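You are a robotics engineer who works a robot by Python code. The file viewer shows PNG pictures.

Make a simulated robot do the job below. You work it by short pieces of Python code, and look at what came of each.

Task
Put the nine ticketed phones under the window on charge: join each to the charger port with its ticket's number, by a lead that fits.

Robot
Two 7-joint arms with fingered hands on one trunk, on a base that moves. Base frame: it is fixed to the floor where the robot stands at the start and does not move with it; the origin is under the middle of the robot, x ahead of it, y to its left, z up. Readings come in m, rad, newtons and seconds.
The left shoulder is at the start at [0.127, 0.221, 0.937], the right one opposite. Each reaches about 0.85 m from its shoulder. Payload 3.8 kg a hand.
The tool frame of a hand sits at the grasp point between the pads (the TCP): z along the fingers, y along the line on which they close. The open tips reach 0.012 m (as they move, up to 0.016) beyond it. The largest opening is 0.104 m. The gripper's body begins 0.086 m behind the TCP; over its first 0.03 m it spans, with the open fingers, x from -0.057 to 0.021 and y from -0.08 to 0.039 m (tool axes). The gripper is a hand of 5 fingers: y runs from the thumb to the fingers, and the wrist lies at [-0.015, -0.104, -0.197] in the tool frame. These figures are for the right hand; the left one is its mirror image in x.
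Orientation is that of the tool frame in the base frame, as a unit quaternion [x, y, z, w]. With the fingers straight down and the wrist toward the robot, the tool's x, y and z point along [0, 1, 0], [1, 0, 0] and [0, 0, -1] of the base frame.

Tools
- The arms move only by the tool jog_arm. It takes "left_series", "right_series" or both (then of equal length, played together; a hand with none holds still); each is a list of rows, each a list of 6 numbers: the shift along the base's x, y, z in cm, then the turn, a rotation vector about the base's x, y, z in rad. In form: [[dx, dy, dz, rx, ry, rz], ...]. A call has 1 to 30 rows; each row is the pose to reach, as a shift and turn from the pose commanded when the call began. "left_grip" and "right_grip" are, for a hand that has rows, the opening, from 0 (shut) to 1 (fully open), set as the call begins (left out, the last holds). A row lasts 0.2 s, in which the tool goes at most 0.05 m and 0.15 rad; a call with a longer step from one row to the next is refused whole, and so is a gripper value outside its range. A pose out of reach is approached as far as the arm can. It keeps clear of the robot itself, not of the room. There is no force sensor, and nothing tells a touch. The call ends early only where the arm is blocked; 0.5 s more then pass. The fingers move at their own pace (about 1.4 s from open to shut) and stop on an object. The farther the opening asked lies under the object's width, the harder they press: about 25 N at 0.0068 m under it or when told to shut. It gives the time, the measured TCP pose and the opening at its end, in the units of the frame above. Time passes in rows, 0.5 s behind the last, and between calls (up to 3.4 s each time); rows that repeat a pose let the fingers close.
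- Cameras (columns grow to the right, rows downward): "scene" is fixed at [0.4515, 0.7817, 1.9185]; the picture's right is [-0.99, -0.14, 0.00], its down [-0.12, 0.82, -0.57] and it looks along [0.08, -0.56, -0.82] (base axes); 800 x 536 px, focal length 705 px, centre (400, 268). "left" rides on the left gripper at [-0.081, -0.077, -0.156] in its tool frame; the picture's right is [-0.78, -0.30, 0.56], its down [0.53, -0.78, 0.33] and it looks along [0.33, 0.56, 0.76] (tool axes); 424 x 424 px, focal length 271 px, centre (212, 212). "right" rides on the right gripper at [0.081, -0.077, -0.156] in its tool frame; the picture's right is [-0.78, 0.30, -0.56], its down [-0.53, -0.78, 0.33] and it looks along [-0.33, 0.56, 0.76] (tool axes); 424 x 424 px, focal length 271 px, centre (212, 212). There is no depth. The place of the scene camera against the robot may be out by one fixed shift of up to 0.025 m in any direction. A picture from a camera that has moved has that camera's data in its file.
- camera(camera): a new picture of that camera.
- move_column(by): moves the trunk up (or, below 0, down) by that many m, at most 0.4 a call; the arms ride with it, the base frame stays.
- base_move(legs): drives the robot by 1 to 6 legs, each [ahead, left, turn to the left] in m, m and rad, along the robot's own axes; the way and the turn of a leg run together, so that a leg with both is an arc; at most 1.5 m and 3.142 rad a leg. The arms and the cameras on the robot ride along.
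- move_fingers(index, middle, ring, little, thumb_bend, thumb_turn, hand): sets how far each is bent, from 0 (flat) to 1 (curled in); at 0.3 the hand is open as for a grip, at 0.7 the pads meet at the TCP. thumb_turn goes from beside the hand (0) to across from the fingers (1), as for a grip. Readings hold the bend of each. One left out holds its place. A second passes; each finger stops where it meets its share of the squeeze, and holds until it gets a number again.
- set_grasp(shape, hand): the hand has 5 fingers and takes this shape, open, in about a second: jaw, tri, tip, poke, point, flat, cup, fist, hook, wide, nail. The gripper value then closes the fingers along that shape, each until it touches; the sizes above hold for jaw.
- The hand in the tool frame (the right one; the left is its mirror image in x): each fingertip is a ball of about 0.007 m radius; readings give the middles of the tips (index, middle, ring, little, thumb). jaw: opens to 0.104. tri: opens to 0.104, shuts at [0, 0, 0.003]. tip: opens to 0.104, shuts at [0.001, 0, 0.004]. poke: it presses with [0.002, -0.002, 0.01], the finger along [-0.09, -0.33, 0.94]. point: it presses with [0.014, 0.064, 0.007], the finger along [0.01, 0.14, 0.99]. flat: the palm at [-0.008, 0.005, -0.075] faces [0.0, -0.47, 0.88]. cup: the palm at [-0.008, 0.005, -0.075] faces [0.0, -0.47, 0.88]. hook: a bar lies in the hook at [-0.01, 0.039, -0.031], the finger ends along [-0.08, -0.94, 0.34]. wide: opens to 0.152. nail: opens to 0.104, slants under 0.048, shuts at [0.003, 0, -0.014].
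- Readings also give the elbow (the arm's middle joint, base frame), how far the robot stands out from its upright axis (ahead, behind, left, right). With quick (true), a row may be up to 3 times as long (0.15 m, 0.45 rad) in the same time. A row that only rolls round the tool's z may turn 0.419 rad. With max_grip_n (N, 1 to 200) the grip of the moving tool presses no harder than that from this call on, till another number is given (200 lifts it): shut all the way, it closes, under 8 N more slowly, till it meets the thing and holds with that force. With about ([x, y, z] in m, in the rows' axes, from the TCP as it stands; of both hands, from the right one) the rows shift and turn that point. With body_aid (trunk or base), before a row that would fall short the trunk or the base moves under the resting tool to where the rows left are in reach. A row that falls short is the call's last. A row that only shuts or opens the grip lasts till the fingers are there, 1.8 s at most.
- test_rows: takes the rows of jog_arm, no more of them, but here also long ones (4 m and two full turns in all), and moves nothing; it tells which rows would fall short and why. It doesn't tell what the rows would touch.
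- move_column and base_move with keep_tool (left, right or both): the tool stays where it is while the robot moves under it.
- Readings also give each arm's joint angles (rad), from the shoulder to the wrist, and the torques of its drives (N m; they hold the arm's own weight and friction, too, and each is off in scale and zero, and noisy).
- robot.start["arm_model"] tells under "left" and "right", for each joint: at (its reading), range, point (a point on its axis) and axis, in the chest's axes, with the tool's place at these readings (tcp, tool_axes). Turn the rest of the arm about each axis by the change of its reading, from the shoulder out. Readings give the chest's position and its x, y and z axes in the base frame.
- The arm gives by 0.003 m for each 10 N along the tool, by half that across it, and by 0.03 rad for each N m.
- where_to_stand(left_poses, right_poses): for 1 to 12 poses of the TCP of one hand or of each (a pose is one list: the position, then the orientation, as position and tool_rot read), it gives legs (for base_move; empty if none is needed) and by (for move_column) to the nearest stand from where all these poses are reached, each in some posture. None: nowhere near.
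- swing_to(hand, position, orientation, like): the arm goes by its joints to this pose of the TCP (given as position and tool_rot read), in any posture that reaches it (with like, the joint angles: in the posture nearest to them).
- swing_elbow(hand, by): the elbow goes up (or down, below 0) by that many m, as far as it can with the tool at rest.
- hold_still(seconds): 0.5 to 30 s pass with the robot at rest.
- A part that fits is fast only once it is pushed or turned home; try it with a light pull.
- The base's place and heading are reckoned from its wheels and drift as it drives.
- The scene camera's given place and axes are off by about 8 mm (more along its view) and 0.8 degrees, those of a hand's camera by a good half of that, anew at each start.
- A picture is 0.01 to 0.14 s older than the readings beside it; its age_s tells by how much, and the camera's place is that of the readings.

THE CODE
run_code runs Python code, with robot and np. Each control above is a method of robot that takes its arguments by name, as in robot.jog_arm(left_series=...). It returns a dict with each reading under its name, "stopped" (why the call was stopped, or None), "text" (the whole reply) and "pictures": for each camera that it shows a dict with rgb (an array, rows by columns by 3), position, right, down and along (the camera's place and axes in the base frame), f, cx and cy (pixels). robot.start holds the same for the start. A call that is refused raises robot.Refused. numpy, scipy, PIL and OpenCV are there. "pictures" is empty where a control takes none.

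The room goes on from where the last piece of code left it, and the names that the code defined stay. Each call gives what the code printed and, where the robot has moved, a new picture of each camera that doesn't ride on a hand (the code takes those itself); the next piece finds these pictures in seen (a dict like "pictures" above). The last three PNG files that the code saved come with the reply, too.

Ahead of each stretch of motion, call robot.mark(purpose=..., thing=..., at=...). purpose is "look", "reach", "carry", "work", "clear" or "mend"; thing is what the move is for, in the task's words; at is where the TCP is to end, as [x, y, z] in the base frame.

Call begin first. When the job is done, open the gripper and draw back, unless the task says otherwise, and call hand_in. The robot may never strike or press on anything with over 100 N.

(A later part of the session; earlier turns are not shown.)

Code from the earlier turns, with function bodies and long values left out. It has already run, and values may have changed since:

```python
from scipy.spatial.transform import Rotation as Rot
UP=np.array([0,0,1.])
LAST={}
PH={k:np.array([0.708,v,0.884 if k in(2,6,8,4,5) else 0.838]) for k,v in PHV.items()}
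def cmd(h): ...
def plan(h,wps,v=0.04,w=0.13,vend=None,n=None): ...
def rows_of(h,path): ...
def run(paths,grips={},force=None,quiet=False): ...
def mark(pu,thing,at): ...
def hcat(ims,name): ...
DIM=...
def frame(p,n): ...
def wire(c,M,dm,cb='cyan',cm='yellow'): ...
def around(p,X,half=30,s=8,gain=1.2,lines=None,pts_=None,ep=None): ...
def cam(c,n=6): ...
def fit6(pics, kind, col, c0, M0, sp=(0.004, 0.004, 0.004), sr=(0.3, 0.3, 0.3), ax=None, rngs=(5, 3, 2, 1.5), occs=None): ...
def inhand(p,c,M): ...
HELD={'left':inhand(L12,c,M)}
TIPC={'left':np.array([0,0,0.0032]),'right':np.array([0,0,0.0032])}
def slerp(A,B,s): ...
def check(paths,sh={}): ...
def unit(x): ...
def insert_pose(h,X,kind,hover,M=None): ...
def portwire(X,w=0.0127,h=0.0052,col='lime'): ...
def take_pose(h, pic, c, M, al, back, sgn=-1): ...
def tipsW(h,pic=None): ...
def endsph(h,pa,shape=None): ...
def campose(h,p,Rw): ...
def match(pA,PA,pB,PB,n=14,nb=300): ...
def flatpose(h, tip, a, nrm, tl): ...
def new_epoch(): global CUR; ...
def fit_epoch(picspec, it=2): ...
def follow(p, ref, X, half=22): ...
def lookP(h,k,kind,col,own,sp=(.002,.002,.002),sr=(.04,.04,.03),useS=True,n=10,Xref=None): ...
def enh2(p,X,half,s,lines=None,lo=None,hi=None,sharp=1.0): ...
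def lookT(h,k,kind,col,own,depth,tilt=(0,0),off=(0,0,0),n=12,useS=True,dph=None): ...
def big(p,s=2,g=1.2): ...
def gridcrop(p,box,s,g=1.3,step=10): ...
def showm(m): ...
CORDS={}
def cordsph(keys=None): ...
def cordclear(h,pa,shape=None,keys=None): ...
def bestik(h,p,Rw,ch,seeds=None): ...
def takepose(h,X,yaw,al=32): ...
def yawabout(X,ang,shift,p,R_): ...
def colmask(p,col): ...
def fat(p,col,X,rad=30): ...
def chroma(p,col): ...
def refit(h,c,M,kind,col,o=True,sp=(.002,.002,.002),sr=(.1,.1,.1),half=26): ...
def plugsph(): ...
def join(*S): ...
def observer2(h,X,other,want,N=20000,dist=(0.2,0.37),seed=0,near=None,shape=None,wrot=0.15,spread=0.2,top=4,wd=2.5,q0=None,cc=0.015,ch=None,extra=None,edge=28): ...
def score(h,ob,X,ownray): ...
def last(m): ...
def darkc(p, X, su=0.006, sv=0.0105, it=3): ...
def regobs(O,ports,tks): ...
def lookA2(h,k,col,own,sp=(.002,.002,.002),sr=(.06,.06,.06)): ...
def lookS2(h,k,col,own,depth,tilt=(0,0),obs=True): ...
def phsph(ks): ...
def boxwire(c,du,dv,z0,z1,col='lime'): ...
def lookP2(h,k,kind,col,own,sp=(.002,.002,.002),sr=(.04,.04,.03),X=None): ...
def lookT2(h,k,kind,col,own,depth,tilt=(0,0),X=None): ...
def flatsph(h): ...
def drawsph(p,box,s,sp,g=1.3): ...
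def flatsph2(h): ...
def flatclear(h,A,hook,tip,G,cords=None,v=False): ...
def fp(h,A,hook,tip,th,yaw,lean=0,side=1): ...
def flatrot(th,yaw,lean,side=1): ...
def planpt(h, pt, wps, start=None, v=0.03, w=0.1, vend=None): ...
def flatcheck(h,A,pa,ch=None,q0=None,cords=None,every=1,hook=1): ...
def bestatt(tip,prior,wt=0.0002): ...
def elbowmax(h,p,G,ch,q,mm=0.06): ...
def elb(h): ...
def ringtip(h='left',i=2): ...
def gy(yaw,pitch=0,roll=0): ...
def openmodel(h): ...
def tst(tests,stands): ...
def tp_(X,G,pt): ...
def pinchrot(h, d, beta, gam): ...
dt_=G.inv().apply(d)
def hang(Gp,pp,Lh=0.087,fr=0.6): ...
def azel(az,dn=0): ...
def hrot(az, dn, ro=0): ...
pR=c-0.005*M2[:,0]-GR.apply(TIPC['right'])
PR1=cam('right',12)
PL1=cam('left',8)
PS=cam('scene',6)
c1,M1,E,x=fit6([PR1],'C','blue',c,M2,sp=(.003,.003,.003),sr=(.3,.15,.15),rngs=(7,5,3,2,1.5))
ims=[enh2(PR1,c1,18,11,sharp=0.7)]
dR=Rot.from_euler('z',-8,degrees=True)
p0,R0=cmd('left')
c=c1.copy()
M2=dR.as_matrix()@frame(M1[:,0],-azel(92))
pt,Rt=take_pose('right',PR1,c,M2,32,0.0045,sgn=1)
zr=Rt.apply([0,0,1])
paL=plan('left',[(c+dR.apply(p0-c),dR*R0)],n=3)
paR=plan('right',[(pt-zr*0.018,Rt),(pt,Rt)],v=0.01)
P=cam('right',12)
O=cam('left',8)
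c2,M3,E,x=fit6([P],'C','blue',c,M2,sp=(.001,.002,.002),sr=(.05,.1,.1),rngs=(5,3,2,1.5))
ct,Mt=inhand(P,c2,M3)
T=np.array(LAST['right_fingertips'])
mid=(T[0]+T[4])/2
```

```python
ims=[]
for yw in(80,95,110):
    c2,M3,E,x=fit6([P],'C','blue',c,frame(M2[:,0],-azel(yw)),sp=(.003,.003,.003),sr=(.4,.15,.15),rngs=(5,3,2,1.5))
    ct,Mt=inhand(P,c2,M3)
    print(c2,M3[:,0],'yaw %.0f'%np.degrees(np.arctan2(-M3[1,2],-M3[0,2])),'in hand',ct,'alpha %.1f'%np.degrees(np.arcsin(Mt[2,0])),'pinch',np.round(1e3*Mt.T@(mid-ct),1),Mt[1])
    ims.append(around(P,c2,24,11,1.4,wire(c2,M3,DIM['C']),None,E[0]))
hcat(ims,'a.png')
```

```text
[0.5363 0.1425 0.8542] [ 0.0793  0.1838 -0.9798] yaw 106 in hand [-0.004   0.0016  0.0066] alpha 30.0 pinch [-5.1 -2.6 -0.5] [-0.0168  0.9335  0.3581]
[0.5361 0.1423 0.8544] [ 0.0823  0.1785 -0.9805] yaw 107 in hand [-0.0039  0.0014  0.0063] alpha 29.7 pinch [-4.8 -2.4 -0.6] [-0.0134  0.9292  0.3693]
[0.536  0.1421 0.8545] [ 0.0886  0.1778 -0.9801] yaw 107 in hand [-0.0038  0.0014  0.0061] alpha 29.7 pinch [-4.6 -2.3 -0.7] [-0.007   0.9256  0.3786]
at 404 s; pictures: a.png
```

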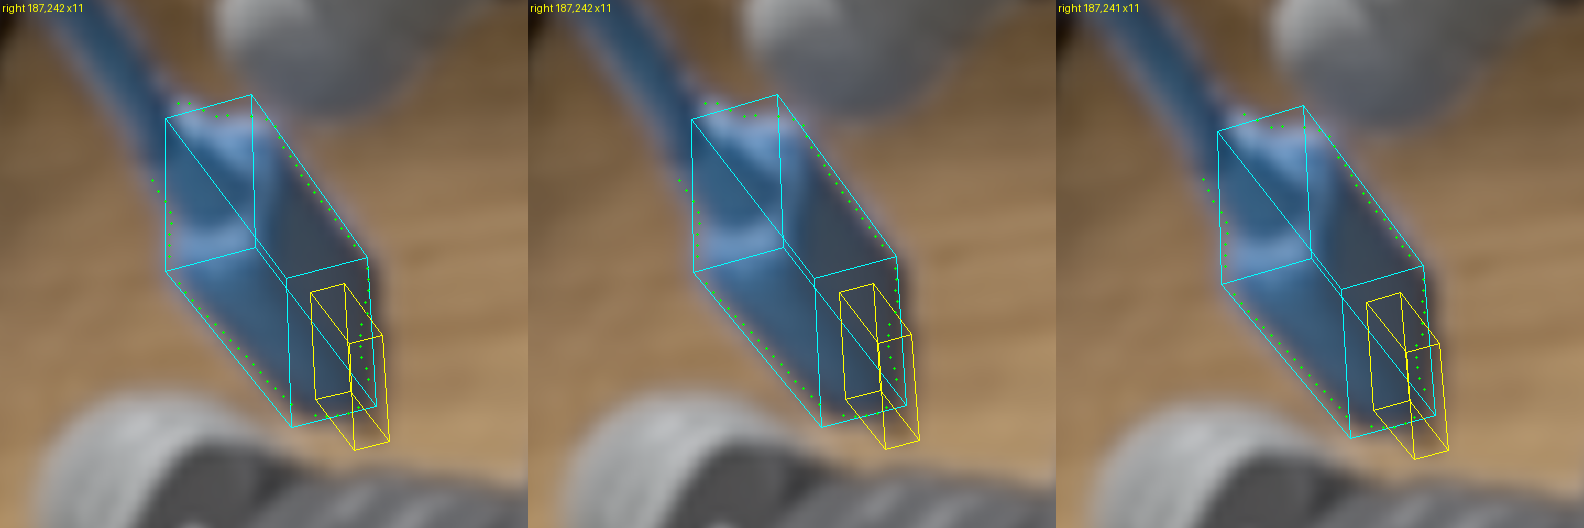

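```python
c=c2.copy();Mx=frame([0.075,0.19,-0.98],-azel(103))
for dl in(0,-6,-10):
    dR=Rot.from_euler('z',dl,degrees=True);p0,R0=cmd('left');M2=dR.as_matrix()@Mx
    pt,Rt=take_pose('right',P,c,M2,32,0.0045,sgn=1)
    paL=plan('left',[(c+dR.apply(p0-c),dR*R0)],n=3);paR=plan('right',[(pt,Rt)],v=0.01,w=0.08)
    check({'left':paL,'right':paR})
    print(robot.test_rows(left_series=rows_of('left',paL+[paL[-1]]*(len(paR)-3))[:len(paR)] if len(paR)>=3 else rows_of('left',paL),right_series=rows_of('right',paR+[paR[-1]]*(3-len(paR))))['text'][:300])
```

```text
left n 6 err 0.0000 margin 0.27 |j6| 1.38 body ((0.1063, 18, 'ph2'), 0) fingers ((0.1425, 2, 'ph6'), 0) q [ 1.97  0.45 -1.08  1.09 -1.05  1.41 -2.71]
right n 6 err 0.0000 margin 0.27 |j6| 0.08 body ((0.0949, 14, 'charger'), 5) fingers ((0.1159, 2, 'ph6'), 5) q [ 2.5   0.7  -2.28  1.74 -2.22 -0.3  -1.01]
between (0.035, 5)
every row is in reach
left fingertips at the last pose, as now bent (base frame): [[0.492, 0.228, 0.937], [0.516, 0.281, 0.968], [0.517, 0.296, 0.959], [0.52, 0.307, 0.953], [0.48, 0.235, 0.94]]
right fingertips at the last pose, as now bent (base frame): [[0.507, 0.267, 0.861], [0.509, 0.212, 0.87]
left n 4 err 0.0000 margin 0.17 |j6| 1.41 body ((0.1056, 18, 'ph2'), 1) fingers ((0.1431, 2, 'ph6'), 0) q [ 2.    0.39 -1.1   0.96 -1.    1.5  -2.83]
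right n 4 err 0.0000 margin 0.27 |j6| 0.03 body ((0.0985, 14, 'charger'), 3) fingers ((0.1185, 2, 'ph6'), 3) q [ 2.35  0.81 -2.07  1.83 -2.08 -0.08 -1.24]
between (0.035, 3)
every row is in reach
left fingertips at the last pose, as now bent (base frame): [[0.488, 0.228, 0.937], [0.518, 0.278, 0.968], [0.521, 0.293, 0.959], [0.525, 0.303, 0.953], [0.478, 0.237, 0.94]]
right fingertips at the last pose, as now bent (base frame): [[0.507, 0.265, 0.861], [0.504, 0.21, 0.87
left n 4 err 0.0000 margin 0.09 |j6| 1.42 body ((0.1055, 18, 'ph2'), 1) fingers ((0.1434, 2, 'ph6'), 0) q [ 2.02  0.34 -1.11  0.87 -0.98  1.58 -2.91]
right n 4 err 0.0000 margin 0.26 |j6| 0.14 body ((0.1007, 8, 'charger'), 3) fingers ((0.1206, 2, 'ph6'), 3) q [ 2.07  0.89 -1.73  1.89 -2.16  0.14 -1.29]
between (0.035, 3)
every row is in reach
left fingertips at the last pose, as now bent (base frame): [[0.486, 0.228, 0.937], [0.519, 0.276, 0.968], [0.523, 0.29, 0.959], [0.528, 0.301, 0.953], [0.476, 0.238, 0.94]]
right fingertips at the last pose, as now bent (base frame): [[0.508, 0.264, 0.861], [0.5, 0.21, 0.87],
at 404 s; pictures: scene
```

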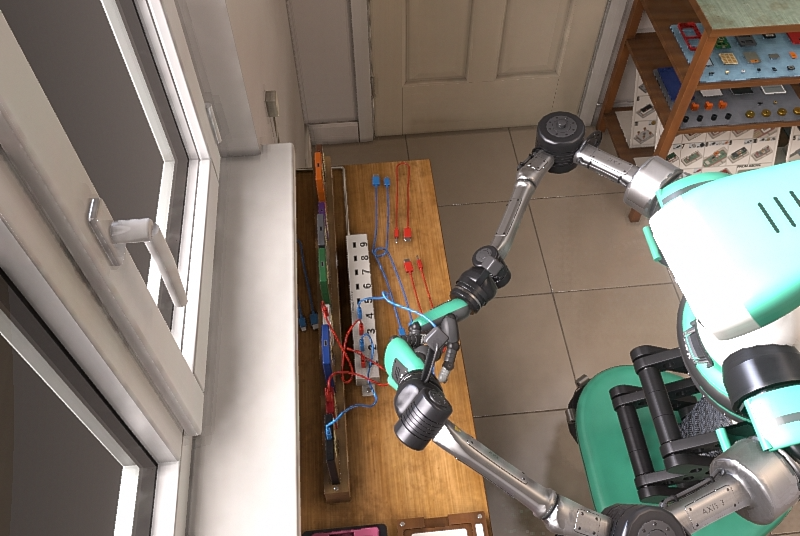

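```python
p0,R0=cmd('left');dd=R0.apply(dt_);pin=p0+R0.apply(TIPC['left'])
for th in(12,16):
    dR=Rot.from_rotvec(dd*np.radians(th));M2=Rot.from_rotvec(Mx[:,0]*np.radians(th)).as_matrix()@Mx
    pt,Rt=take_pose('right',P,c,M2,32,0.0045,sgn=1)
    paL=plan('left',[(pin+dR.apply(p0-pin),dR*R0)],n=3);paR=plan('right',[(pt,Rt)],v=0.01,w=0.08,n=3)
    check({'left':paL,'right':paR});print(np.degrees((Rt*cmd('right')[1].inv()).as_rotvec()),pt-cmd('right')[0])
```

```text
left n 3 err 0.0000 margin 0.09 |j6| 1.45 body ((0.0939, 25, 'sill'), 2) fingers ((0.1392, 2, 'ph6'), 2) q [ 2.07  0.24 -1.16  0.67 -0.94  1.67 -2.91]
right n 3 err 0.0000 margin 0.28 |j6| 0.18 body ((0.101, 8, 'charger'), 2) fingers ((0.1206, 2, 'ph6'), 2) q [ 2.05  0.89 -1.7   1.91 -2.25  0.18 -1.17]
between (0.0331, 2)
[-2.1812 -0.018   6.8643] [0.0019 0.0005 0.0001]
left n 4 err 0.0033 margin 0.00 |j6| 1.44 body ((0.0813, 25, 'sill'), 3) fingers ((0.1385, 2, 'ph6'), 3) q [ 2.12  0.1  -1.16  0.41 -0.95  1.8  -3.  ]
right n 4 err 0.0000 margin 0.25 |j6| 0.32 body ((0.1026, 8, 'table'), 0) fingers ((0.1226, 2, 'ph6'), 2) q [ 1.87  0.9  -1.49  1.95 -2.37  0.33 -1.12]
between (0.0325, 3)
[-1.8349  0.7963  2.9632] [0.0017 0.0005 0.0001]
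at 404 s; pictures: none, as the robot has not moved
```

```python
dR=Rot.from_euler('z',-7,degrees=True);M2=dR.as_matrix()@Mx
Mtk=Rot.from_rotvec(M2[:,0]*np.radians(3)).as_matrix()@M2
pt,Rt=take_pose('right',P,c,Mtk,32,0.0045,sgn=1)
paL=plan('left',[(c+dR.apply(p0-c),dR*R0)],n=3);paR=plan('right',[(pt,Rt)],v=0.01,w=0.08,n=3)
check({'left':paL,'right':paR})
run({'left':paL,'right':paR})
P=cam('right',12)
c2,M3,E,x=fit6([P],'C','blue',c,M2,sp=(.002,.002,.002),sr=(.3,.15,.15),rngs=(5,3,2,1.5))
ct,Mt=inhand(P,c2,M3)
print(c2,M3[:,0],'yaw %.0f'%np.degrees(np.arctan2(-M3[1,2],-M3[0,2])),'in hand',ct,'alpha %.1f'%np.degrees(np.arcsin(Mt[2,0])),'pinch',np.round(1e3*Mt.T@(mid-ct),1),Mt[1])
hcat([around(P,c2,24,11,1.4,wire(c2,M3,DIM['C']),None,E[0]),enh2(P,c2,24,11,sharp=0.7)],'a.png')
```

```text
left n 4 err 0.0000 margin 0.15 |j6| 1.41 body ((0.1055, 18, 'ph2'), 2) fingers ((0.1432, 2, 'ph6'), 0) q [ 2.01  0.38 -1.1   0.94 -0.99  1.52 -2.85]
right n 4 err 0.0000 margin 0.26 |j6| 0.13 body ((0.1005, 8, 'charger'), 3) fingers ((0.1203, 2, 'ph6'), 3) q [ 2.09  0.89 -1.75  1.89 -2.15  0.13 -1.29]
between (0.036, 3)
left at [0.5239 0.1193 0.9398] off mm [-1.1  0.9 -0.2] mrad [-0.  1. -2.] gap 0.0 idx [-0.0013  0.0057  0.0052] thb [ 0.0002 -0.0075  0.0035] q [ 2.04  0.39 -1.18  0.95 -0.93  1.5  -2.86] tq [17.99  0.34  7.12  1.    0.75 -0.45 -0.01]
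right at [0.5357 0.1391 0.8601] off mm [-0.2  1.7 -0.5] mrad [2. 1. 3.] gap 0.0185 idx [0.0001 0.0163 0.0038] thb [ 0.0003 -0.0183  0.0034] q [ 2.17  0.87 -1.84  1.89 -2.37  0.09 -1.03] tq [12.2  -2.16  8.84  0.28  0.05 -0.68 -0.07]
[0.5371 0.142  0.8534] [ 0.1266  0.1295 -0.9835] yaw 109 in hand [-0.0048 -0.      0.0049] alpha 28.9 pinch [-5.  -0.5 -1.4] [0.0221 0.9645 0.2632]
at 406 s; pictures: scene, a.png
```

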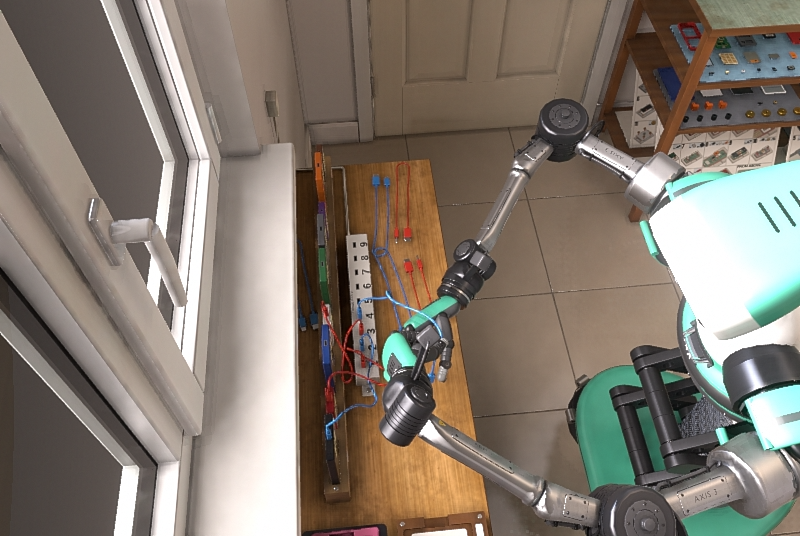

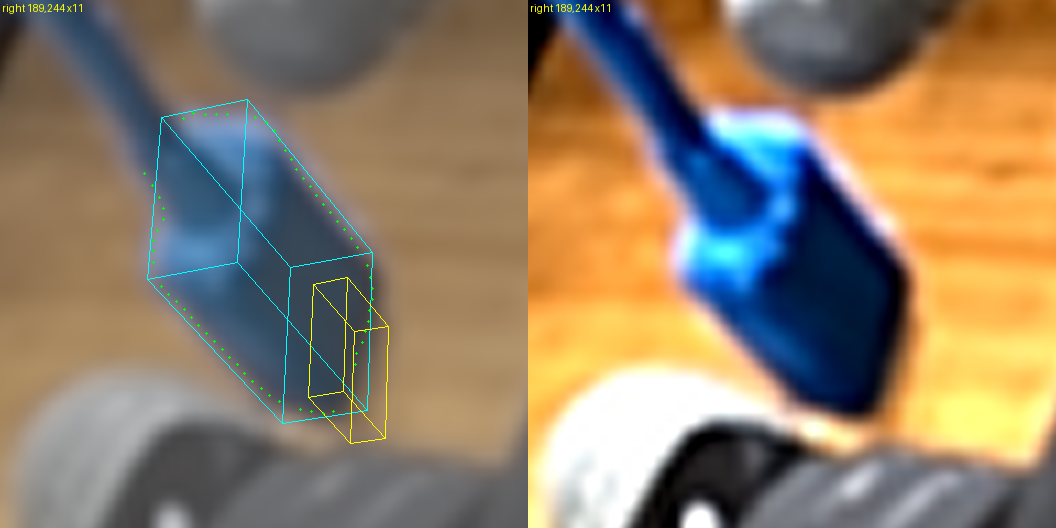

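```python
t,Rt=cmd('right')
run({'right':[(t-Rt.apply([0,0,0.0008]),Rt)]*2},{'right':0},force=7)
if LAST['right_opening']>0.013 if 'right_opening' in LAST else False: print('wait')
P=cam('right',12);S_=cam('scene',8)
T=np.array(LAST['right_fingertips']);mid=(T[0]+T[4])/2
c3,M4,E,x=fit6([P],'C','blue',c2,frame(M3[:,0],-azel(95)),sp=(.002,.001,.002),sr=(.08,.1,.1),rngs=(5,3,2,1.5))
ct,Mt=inhand(P,c3,M4)
print(c3,M4[:,0],'in hand',ct,'alpha %.1f'%np.degrees(np.arcsin(Mt[2,0])),'pinch',np.round(1e3*Mt.T@(mid-ct),1),Mt[1])
hcat([around(P,c3,24,11,1.4,wire(c3,M4,DIM['C']),None,E[0]),enh2(P,c3,24,11,sharp=0.7),around(S_,c3,16,16,1.4,wire(c3,M4,DIM['C']))],'a.png')
```

```text
right at [0.5353 0.137  0.862 ] off mm [-0.6  0.3  1.1] mrad [-2.  1.  1.] gap 0.0045 idx [0.0009 0.0115 0.0037] thb [-0.0008 -0.0112  0.003 ] q [ 2.18  0.88 -1.85  1.89 -2.36  0.09 -1.03] tq [13.03 -1.96  8.79  0.37 -0.01 -0.58 -0.03]
[0.5379 0.141  0.8543] [ 0.0198  0.2224 -0.9748] in hand [-0.005   0.0011  0.0057] alpha 34.7 pinch [-5.4 -1.3 -1.1] [-0.0782  0.9934  0.0841]
at 407 s; pictures: scene, a.png
```

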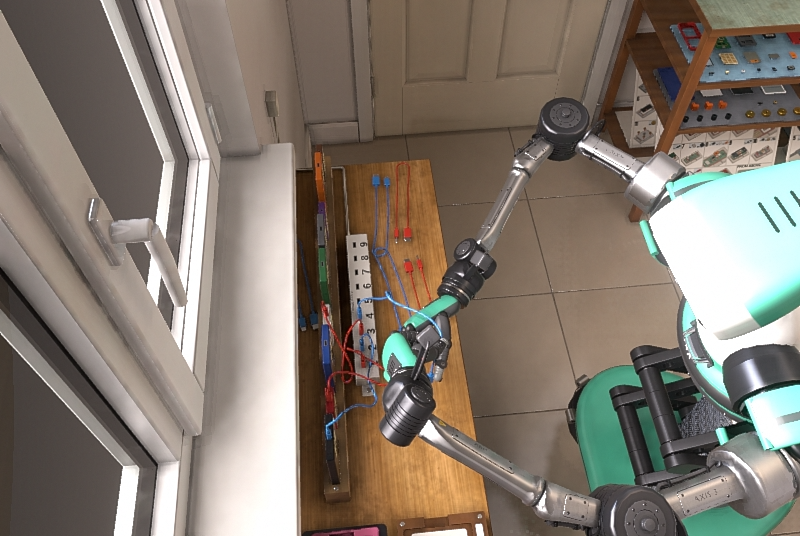

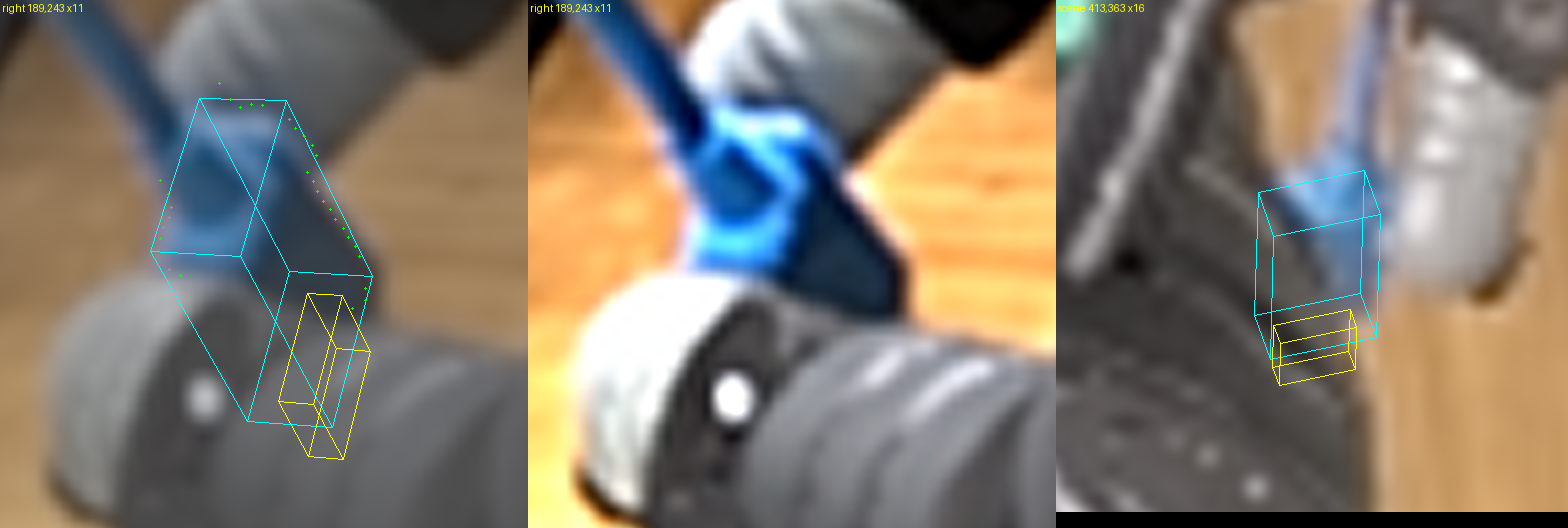

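```python
HELD['right']=(np.array([-0.0046,0.0003,0.0056]),(Rot.from_euler('y',0).as_matrix())@inhand(P,c3,frame([0.07,0.18,-0.98],-azel(95)))[1]);print(HELD['right'])
ph,Rh=insert_pose('right',PH[4],'C',0.012);print(ph,Rh.apply([0,0,1]))
t,Rt=cmd('right')
paR=plan('right',[(np.array([0.535,0.07,0.89]),slerp(Rt,Rh,0.2)),(np.array([0.56,-0.05,0.96]),slerp(Rt,Rh,0.6)),(np.array([0.64,-0.16,0.96]),Rh),(ph+np.array([-0.01,0,0.015]),Rh),(ph,Rh)],vend=0.012)
check({'right':paR});cordclear('right',paR,keys=[1,2,3])
oth=endsph('right',paR)
CORDS[4]=np.array([[0.647,-0.057,0.775],[0.647,-0.05,0.82],[0.65,-0.0,0.83],[0.66,0.0,0.79],[0.67,-0.06,0.82],[0.68,-0.11,0.92],[0.70,-0.15,0.96],[0.706,-0.174,0.92]])
ob=observer2('left',PH[4]+UP*0.004,oth,unit([-0.55,0.8,0.22]),shape=('tip',0.022),N=12000,dist=(0.28,0.37),spread=0.1,near=(np.array([0.55,0.1,0.92]),hrot(-60,35)),q0=[2.2,0.8,-1.45,1.8,-1.74,0.92,-1.33],cc=0.025)
```

```text
(array([-0.0046,  0.0003,  0.0056]), array([[-0.8459, -0.0082, -0.5333],
       [-0.031 ,  0.9989,  0.034 ],
       [ 0.5325,  0.0453, -0.8452]]))
[ 0.7037 -0.1734  0.9199] [ 0.8452 -0.0453 -0.5325]
right n 18 err 0.0000 margin 0.25 |j6| 0.20 body ((0.0321, 7, 'ph4'), 17) fingers ((0.0265, 3, 'ph4'), 17) q [ 2.28  0.64 -1.77  1.39 -2.5   1.5  -0.43]
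between (0.0401, 0)
cords right (0.0766, 0, 8, [0.6, 0.08, 0.77])
cost 1.02 D 0.28 tcp [ 0.558 -0.058  0.779] z [-0.16 -0.88 -0.45] y [ 0.95 -0.02 -0.31] turn 36 cam [0.532 0.043 0.941] px [379.  34.] q [ 1.87  0.33 -1.54  1.42 -1.83  0.55 -1.44] cordlos 0.022
cost 1.03 D 0.28 tcp [ 0.564 -0.076  0.822] z [-0.2  -0.93 -0.3 ] y [ 0.93 -0.09 -0.35] turn 41 cam [0.548 0.049 0.968] px [318.  85.] q [ 1.85  0.29 -1.46  1.35 -1.63  0.5  -1.57] cordlos 0.017
cost 1.04 D 0.30 tcp [ 0.555 -0.067  0.806] z [ 0.   -0.95 -0.32] y [ 0.9   0.14 -0.42] turn 33 cam [0.522 0.047 0.958] px [379. 105.] q [ 1.87  0.33 -1.51  1.54 -2.18  0.62 -0.84] cordlos 0.022
cost 1.04 D 0.31 tcp [ 0.576 -0.031  0.835] z [-0.04 -0.92 -0.39] y [ 0.89  0.14 -0.42] turn 33 cam [0.549 0.073 0.995] px [377. 141.] q [ 1.95  0.39 -1.48  1.49 -1.89  0.69 -1.12] cordlos 0.012
[4090   33 2025 3437  769] 1646
at 407 s; pictures: none, as the robot has not moved
```

```python
ob=observer2('left',PH[4]+UP*0.004,oth,unit([-0.58,0.75,0.33]),shape=('tip',0.022),N=16000,dist=(0.29,0.37),spread=0.07,near=(np.array([0.53,0.05,0.92]),hrot(-85,30)),q0=[2.2,0.8,-1.45,1.8,-1.74,0.92,-1.33],cc=0.055,top=5)
```

```text
cost 0.95 D 0.31 tcp [ 0.545 -0.025  0.833] z [-0.13 -0.79 -0.6 ] y [ 0.92  0.12 -0.37] turn 24 cam [0.525 0.04  1.013] px [383.  65.] q [ 2.03  0.36 -1.48  1.51 -1.8   0.91 -1.32] cordlos 0.020
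cost 0.96 D 0.30 tcp [ 0.544 -0.072  0.843] z [-0.14 -0.93 -0.34] y [ 0.89  0.04 -0.46] turn 28 cam [0.533 0.041 0.999] px [332.  87.] q [ 1.94  0.32 -1.46  1.48 -1.8   0.68 -1.18] cordlos 0.018
cost 0.98 D 0.30 tcp [ 0.548 -0.054  0.824] z [ 0.   -0.91 -0.42] y [ 0.89  0.2  -0.41] turn 26 cam [0.516 0.042 0.987] px [379. 105.] q [ 1.96  0.35 -1.52  1.58 -2.08  0.76 -0.88] cordlos 0.022
cost 0.98 D 0.31 tcp [ 0.534 -0.052  0.849] z [-0.43 -0.8  -0.41] y [ 0.89 -0.31 -0.33] turn 31 cam [0.545 0.058 1.007] px [260.  38.] q [ 1.86  0.3  -1.31  1.28 -1.31  0.81 -2.09] cordlos 0.014
cost 0.98 D 0.30 tcp [ 0.535 -0.063  0.855] z [-0.19 -0.91 -0.36] y [ 0.83  0.05 -0.55] turn 34 cam [0.542 0.043 1.015] px [345.  77.] q [ 1.97  0.32 -1.42  1.46 -1.66  0.8  -1.23] cordlos 0.016
[5426  219 1463 5299 2201] 1392
at 407 s; pictures: none, as the robot has not moved
```

```python
po,Ro=ob[1];p0,R0=cmd('left');zl=R0.apply([0,0,1])
paL=[(p0,R0)]+plan('left',[(p0-zl*0.035,slerp(R0,Ro,0.05)),(np.array([0.545,0.18,0.97]),slerp(R0,Ro,0.4)),(np.array([0.535,0.13,0.93]),slerp(R0,Ro,0.8)),(np.array([0.535,0.02,0.88]),Ro),(po,Ro)],n=21)
paR2=[(t,Rt)]*3+paR
check({'left':paL,'right':paR2},{'left':('tip',0.022)});cordclear('left',paL,('tip',0.022),keys=[1,2,3])
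print(robot.test_rows(left_series=rows_of('left',paL),right_series=rows_of('right',paR2+[paR2[-1]]*(len(paL)-len(paR2))))['text'][:200])
```

```text
left n 22 err 0.0000 margin 0.12 |j6| 0.72 body ((0.0858, 8, 'table'), 21) fingers ((0.0896, 2, 'charger'), 21) q [ 1.89  0.31 -1.4   1.48 -1.84  0.72 -1.19]
right n 22 err 0.0000 margin 0.24 |j6| 0.10 body ((0.0321, 7, 'ph4'), 20) fingers ((0.0265, 3, 'ph4'), 20) q [ 2.29  0.64 -1.78  1.39 -2.49  1.5  -0.42]
between (0.0316, 0)
cords left (0.0624, 3, 18, [0.68, 0.217, 0.92])
every row is in reach
left fingertips at the last pose, as now bent (base frame): [[0.554, 0.051, 0.84], [0.537, 0.111, 0.858], [0.526, 0.12, 0.848], [0.518, 0.128, 0.841], [0.542, 0.049, 0.846]]
righ
at 407 s; pictures: scene
```

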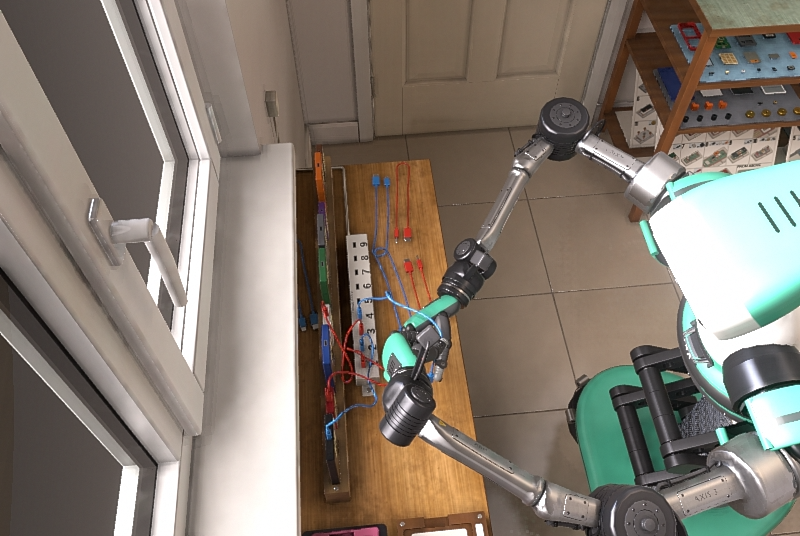

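```python
mark('carry','phone plug of lead 4 to phone 4',ph)
k=12
run({'left':paL[:k],'right':paR2[:k]},{'left':0.2})
PL=cam('left',4);PR=cam('right',4)
hcat([big(PL,2,1.4),big(PR,2,1.4)],'a.png')
```

```text
left at [0.5348 0.138  0.9355] off mm [-0.5  0.4  0.4] mrad [-4.  3. -5.] gap 0.0234 idx [-0.0003  0.0177  0.0045] thb [ 0.0005 -0.0183  0.0027] q [ 2.01  0.82 -1.29  1.58 -1.12  0.96 -1.98] tq [14.45 -0.59  9.06 -0.73  0.32 -0.8  -0.02]
right at [ 0.5613 -0.0612  0.9618] off mm [-1.4 -3.5  1.8] mrad [ 1. -2.  7.] gap 0.0045 idx [0.0009 0.0115 0.0037] thb [-0.0008 -0.0112  0.003 ] q [ 2.23  1.09 -1.49  2.17 -2.47  1.32 -0.61] tq [10.92 -2.23  8.04 -0.04 -0.8  -0.14 -0.06]
at 411 s; pictures: scene, a.png
```

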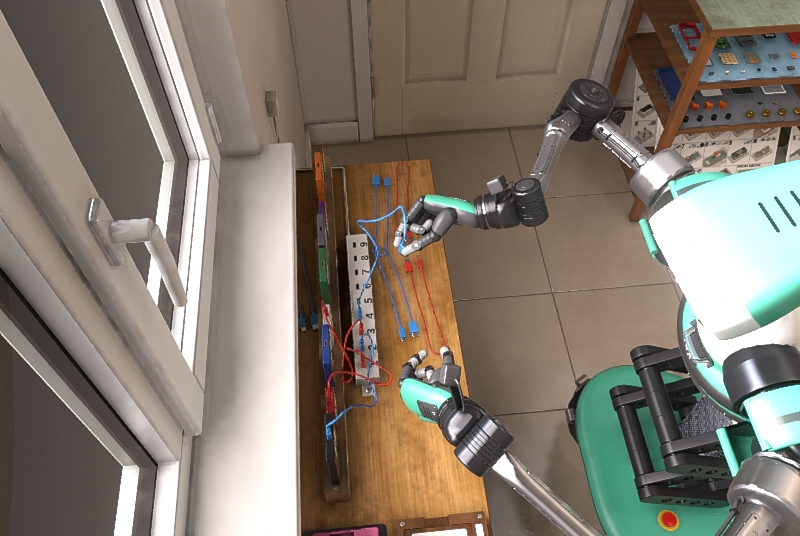

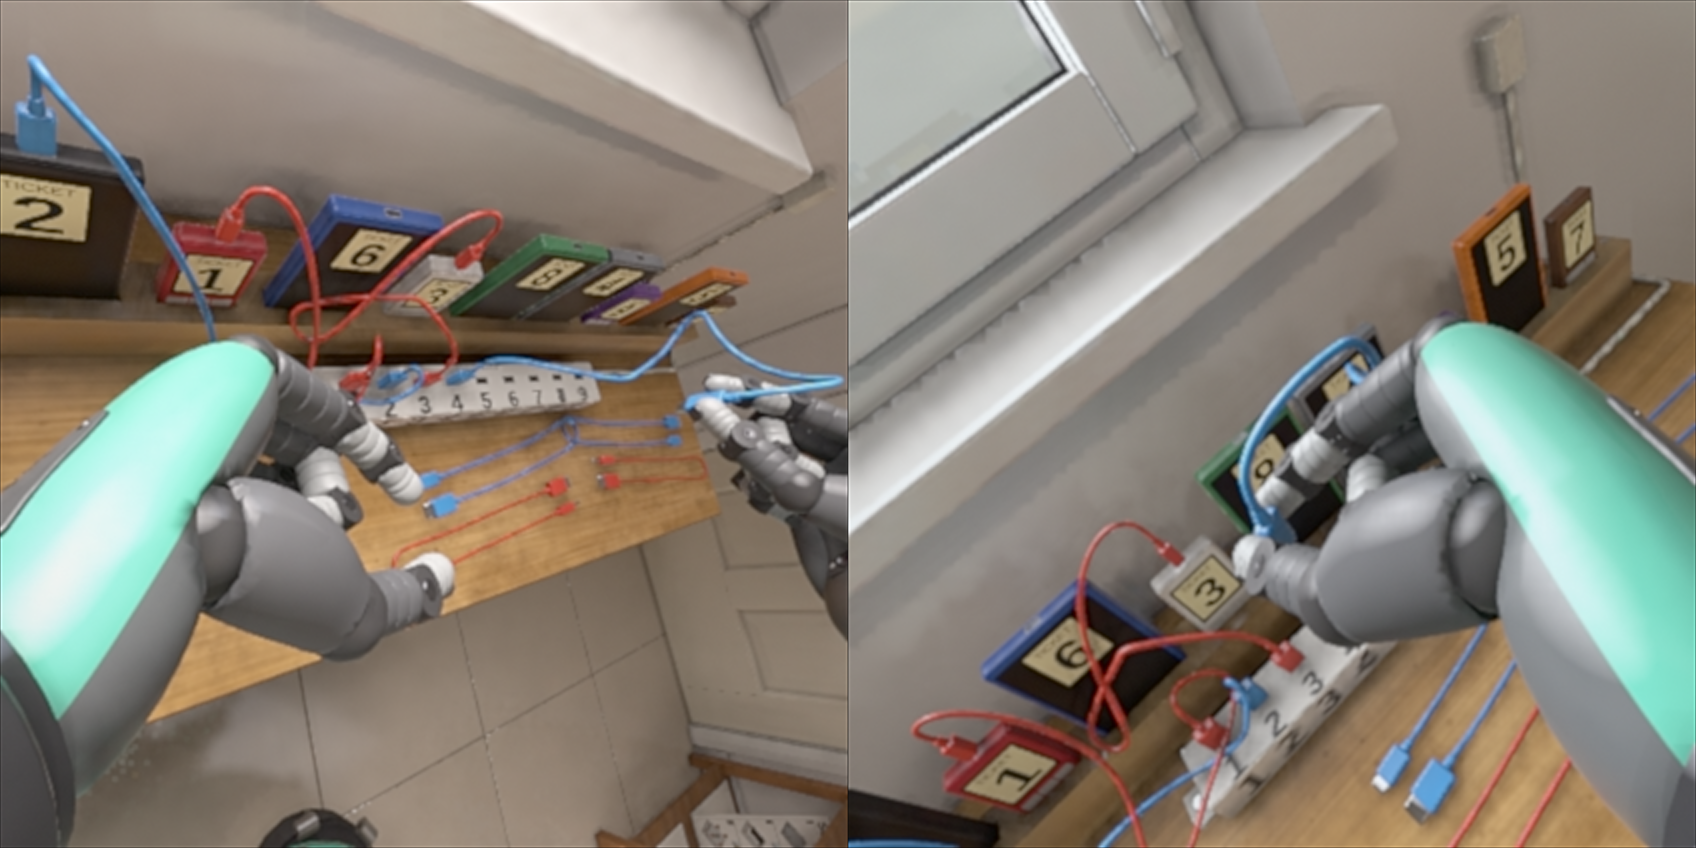

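```python
t,Rt=cmd('right')
paR=plan('right',[(np.array([0.555,-0.19,0.945]),slerp(Rt,Rh,0.4)),(np.array([0.60,-0.27,0.935]),slerp(Rt,Rh,0.9))])
paL2=plan('left',[(np.array([0.535,0.02,0.88]),Ro),(po,Ro)],n=len(paR)+2)
check({'left':paL2,'right':paR});cordclear('left',paL2,keys=[1,2,3])
run({'left':paL2,'right':paR})
PL=cam('left',4);PR=cam('right',4)
hcat([big(PL,2,1.4),big(PR,2,1.4)],'a.png')
```

```text
left n 9 err 0.0000 margin 0.72 |j6| 0.67 body ((0.0858, 8, 'table'), 8) fingers ((0.089, 2, 'charger'), 8) q [ 1.96  0.32 -1.48  1.48 -1.79  0.67 -1.17]
right n 9 err 0.0000 margin 0.27 |j6| 1.33 body ((0.1252, 6, 'ph5'), 6) fingers ((0.1019, 0, 'ph5'), 6) q [ 2.15  1.17 -1.49  1.9  -2.58  1.53 -0.6 ]
between (0.1565, 8)
cords left (0.0639, 7, 2, [0.651, -0.016, 0.822])
left at [ 0.5434 -0.0725  0.8439] off mm [-0.3 -0.7  0.5] mrad [ 0.  1. -4.] gap 0.0234 idx [-0.0003  0.0177  0.0045] thb [ 0.0005 -0.0183  0.0027] q [ 2.05  0.32 -1.6   1.48 -1.71  0.59 -1.15] tq [16.23  0.39  9.27 -1.16 -0.25 -0.97 -0.1 ]
right at [ 0.5997 -0.2698  0.9357] off mm [-0.3  0.2  0.7] mrad [-4. -4.  2.] gap 0.0045 idx [0.0009 0.0115 0.0037] thb [-0.0008 -0.0112  0.003 ] q [ 2.2   1.17 -1.54  1.9  -2.58  1.52 -0.59] tq [11.25 -3.31  8.23  0.38 -0.89 -0.12 -0.03]
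at 414 s; pictures: scene, a.png
```

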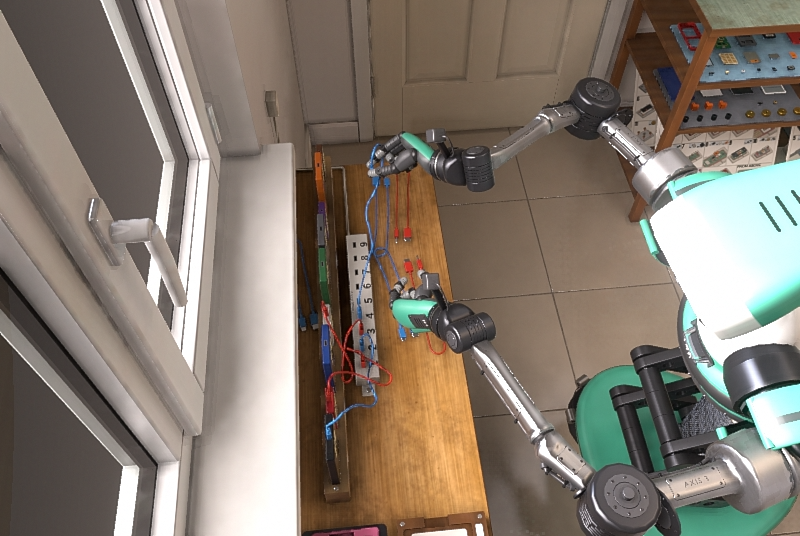

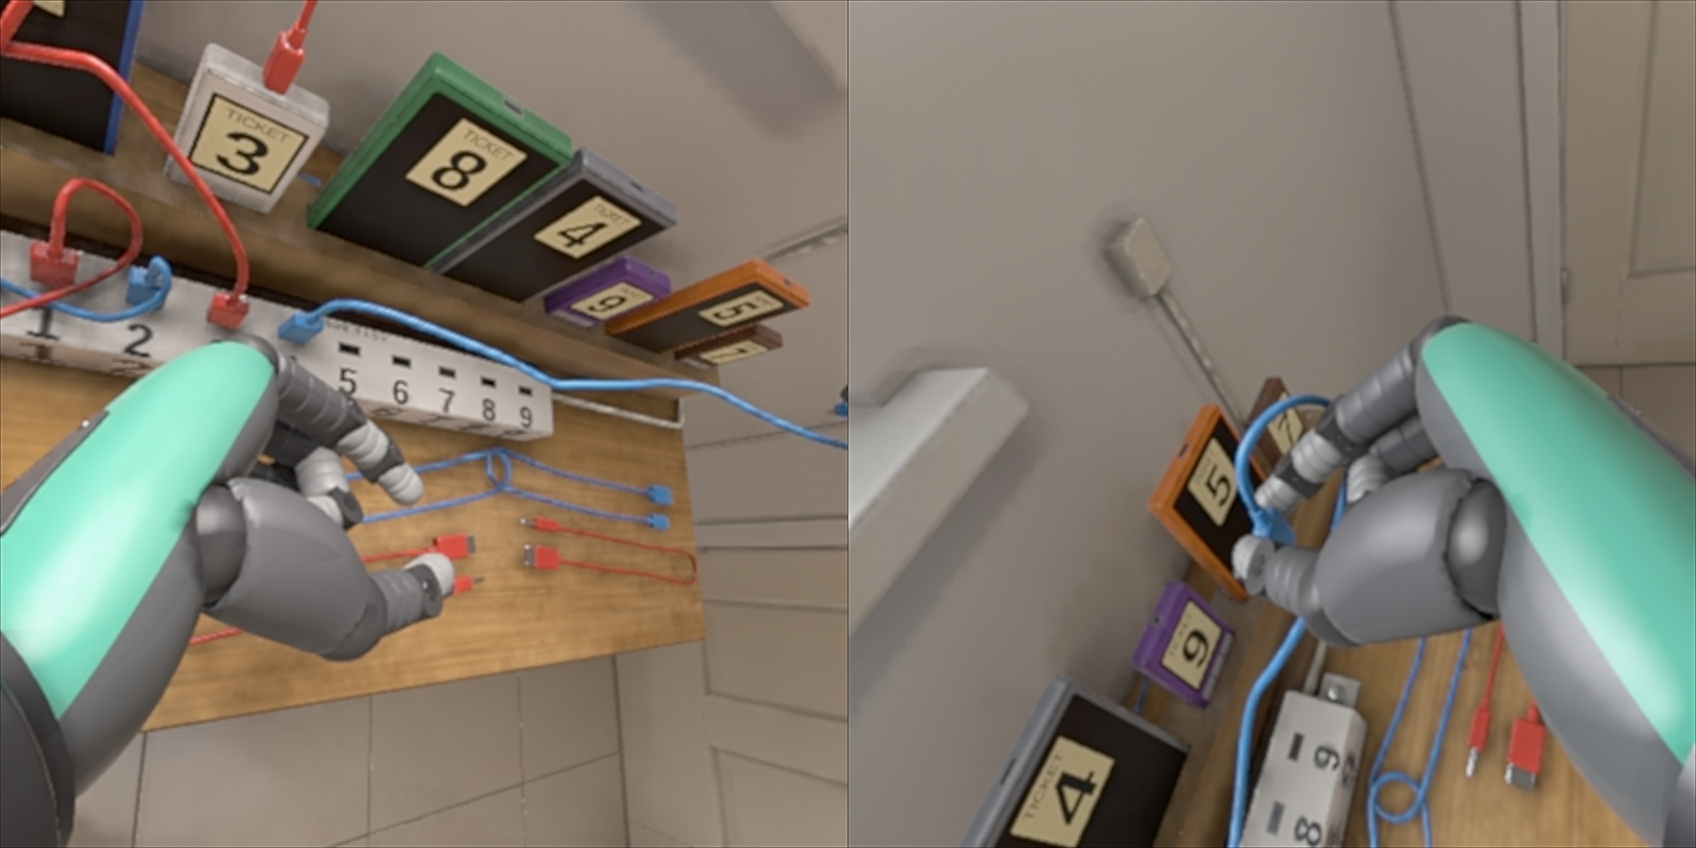

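```python
PS=cam('scene',10);PR=cam('right',8);PL=cam('left',8)
hcat([gridcrop(PS,(330,125,420,325),5),gridcrop(PR,(160,180,300,424),4)],'a.png')
```

```text
at 414 s; pictures: a.png
```

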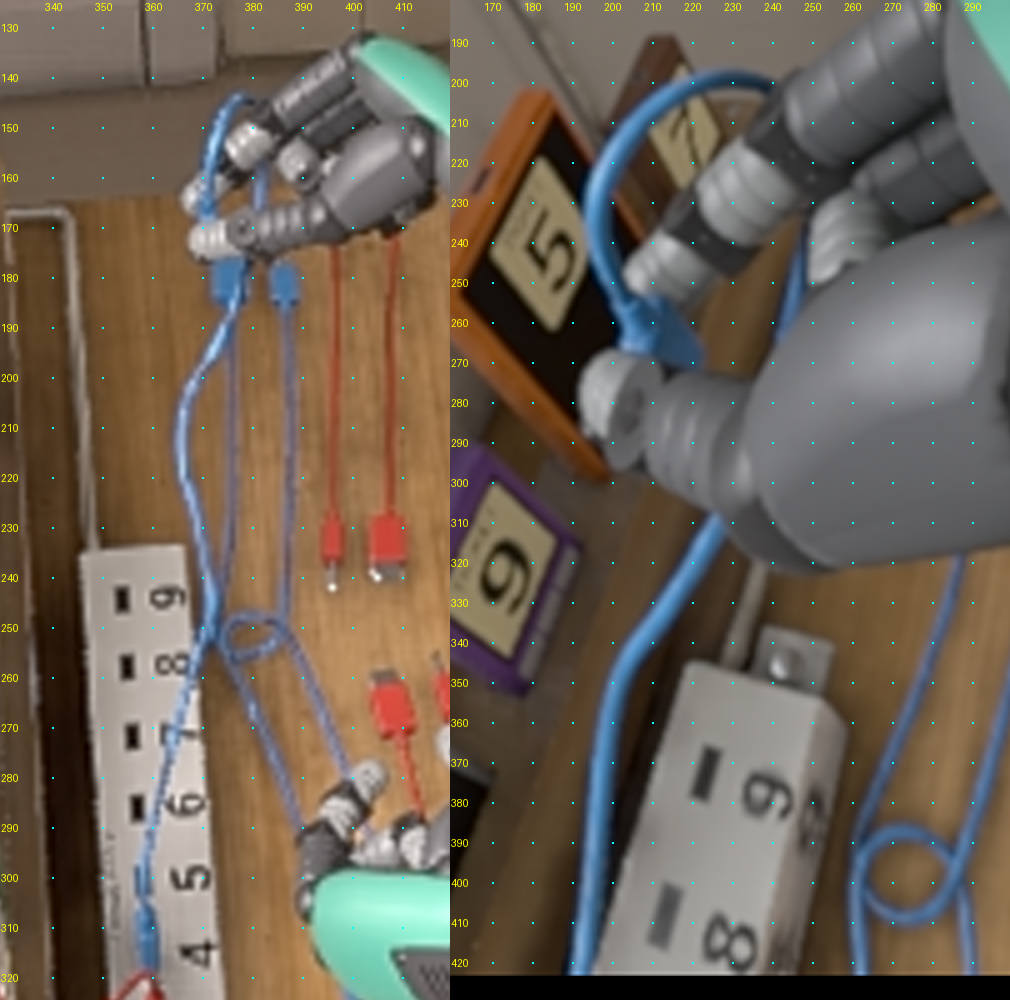

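```python
showm(match(PL,[(160,160),(174,152),(200,159),(240,175),(275,192),(310,192),(350,193),(385,207),(423,222)],PS,[(358,308),(358,298),(364,274),(371,250),(369,232),(365,212),(368,199),(376,186),(380,172),(381,158)],n=10))
print()
showm(match(PR,[(204,255),(197,235),(200,215),(212,203),(228,199),(240,201)],PS,[(371,166),(371,160),(373,150),(376,144),(379,144)],n=6))
showm(match(PR,[(248,236),(246,250),(242,265)],PS,[(380,150),(381,158),(381,166),(379,178)],n=3))
print(tipsW('right') if True else 0)
```

```text
[([0.648, -0.063, 0.774], 2, np.float64(0.9))]
[([0.644, -0.076, 0.808], 32, np.float64(0.8))]
[([0.633, -0.098, 0.825], 62, np.float64(0.3))]
[([0.622, -0.12, 0.838], 90, np.float64(0.6))]
[([0.614, -0.152, 0.842], 120, np.float64(0.6))]
[([0.615, -0.18, 0.856], 151, np.float64(0.6))]
[([0.62, -0.22, 0.866], 188, np.float64(0.4))]
[([0.612, -0.235, 0.887], 215, np.float64(0.4))]
[([0.596, -0.246, 0.906], 241, np.float64(0.6))]
[([0.585, -0.269, 0.92], 270, np.float64(0.2))]

[([0.601, -0.268, 0.946], 14, np.float64(0.1))]
[([0.601, -0.27, 0.961], 90, np.float64(0.1))]
[([0.597, -0.276, 0.972], 164, np.float64(0.0))]
[([0.594, -0.285, 0.975], 217, np.float64(0.1))]
[([0.591, -0.299, 0.966], 239, np.float64(0.0))]
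[([0.592, -0.318, 0.944], 226, np.float64(0.0))]
[([0.581, -0.293, 0.936], 88, np.float64(-0.1))]
[([0.582, -0.285, 0.93], 144, np.float64(-0.2))]
[([0.583, -0.275, 0.926], 197, np.float64(-0.0))]
(array([ 0.6037, -0.2812,  0.9349]), array([ 0.6015, -0.2586,  0.9331]))
at 414 s; pictures: none, as the robot has not moved
```

```python
paR=plan('right',[(np.array([0.645,-0.215,0.945]),Rh),(ph+np.array([-0.012,0,0.014]),Rh),(ph,Rh)],v=0.03,vend=0.01)
check({'right':paR})
run({'right':paR})
PL=cam('left',12);PR=cam('right',10)
hcat([big(PL,2,1.4),big(PR,2,1.4)],'a.png')
```

```text
right n 8 err 0.0000 margin 0.29 |j6| 1.50 body ((0.0321, 7, 'ph4'), 7) fingers ((0.0265, 3, 'ph4'), 7) q [ 2.29  0.64 -1.78  1.39 -2.49  1.5  -0.42]
between (0.033, 7)
right at [ 0.7035 -0.1729  0.9186] off mm [-0.2  0.5 -1.3] mrad [2. 0. 7.] gap 0.0045 idx [0.0009 0.0115 0.0037] thb [-0.0008 -0.0112  0.003 ] q [ 2.13  0.66 -1.56  1.4  -2.63  1.56 -0.51] tq [15.36 -2.19  7.46  0.55 -0.92 -0.06  0.01]
at 416 s; pictures: scene, a.png
```

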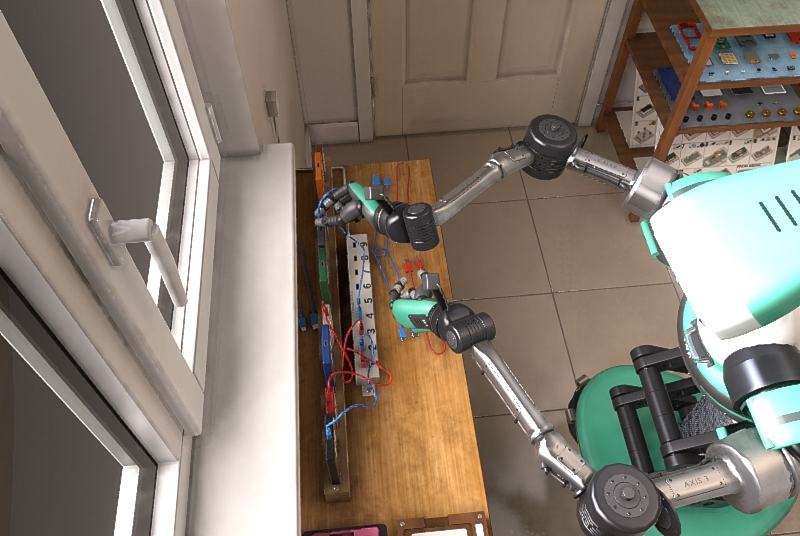

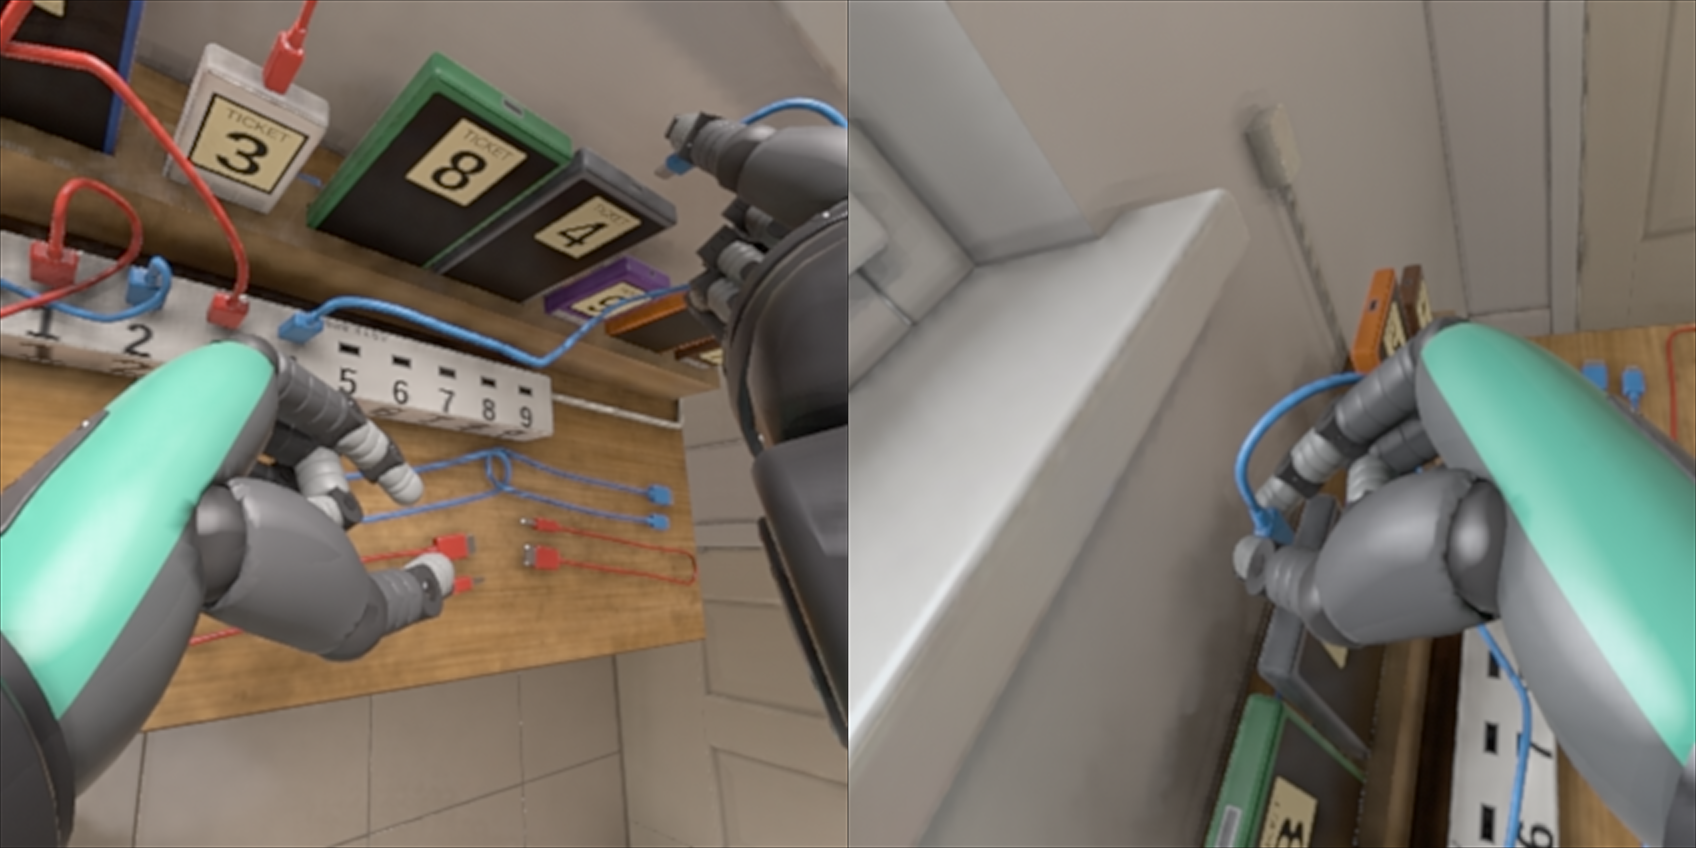

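```python
regobs(PL,[5,6,7,8,9],[8,4])
OREF={k:PL[k] for k in PL}
regobs(PR,[6,7],[])
c,M,P,O,S_=lookP2('right',4,'C','blue',([6,7],[]))
ex=portwire(PH[4],.0112,.006)+portwire(PH[8],.0112,.006)
hcat([enh2(O,PH[4],26,10,ex,sharp=0.5),enh2(O,PH[4],26,10,sharp=0.5),enh2(O,PH[8],26,10,ex,sharp=0.5),around(P,PH[8],26,10,1.5,ex)],'b.png')
```

```text
tickets [8, 4]
reg left [-0.   0.2  0.4 -0.5 -0.3  0.1] res px [ 0.  -0.  -0.  -0.   0.   0.  -0.   0.   0.   0.   0.1 -0.  -0.3  0.1]
tickets []
reg right [ 0.  -2.1  0.8  1.9 -0.2 -0.3] res px [ 0.  -0.2 -0.   0.1]
in hand [-0.0053  0.0013  0.0061] alpha 32.4 axis [ 0.0048 -0.0178 -0.9998] n [-0.9999 -0.0146 -0.0045] tip mm [ 1.1 -2.2  9.9] [16, 32]
at 416 s; pictures: a.png
```

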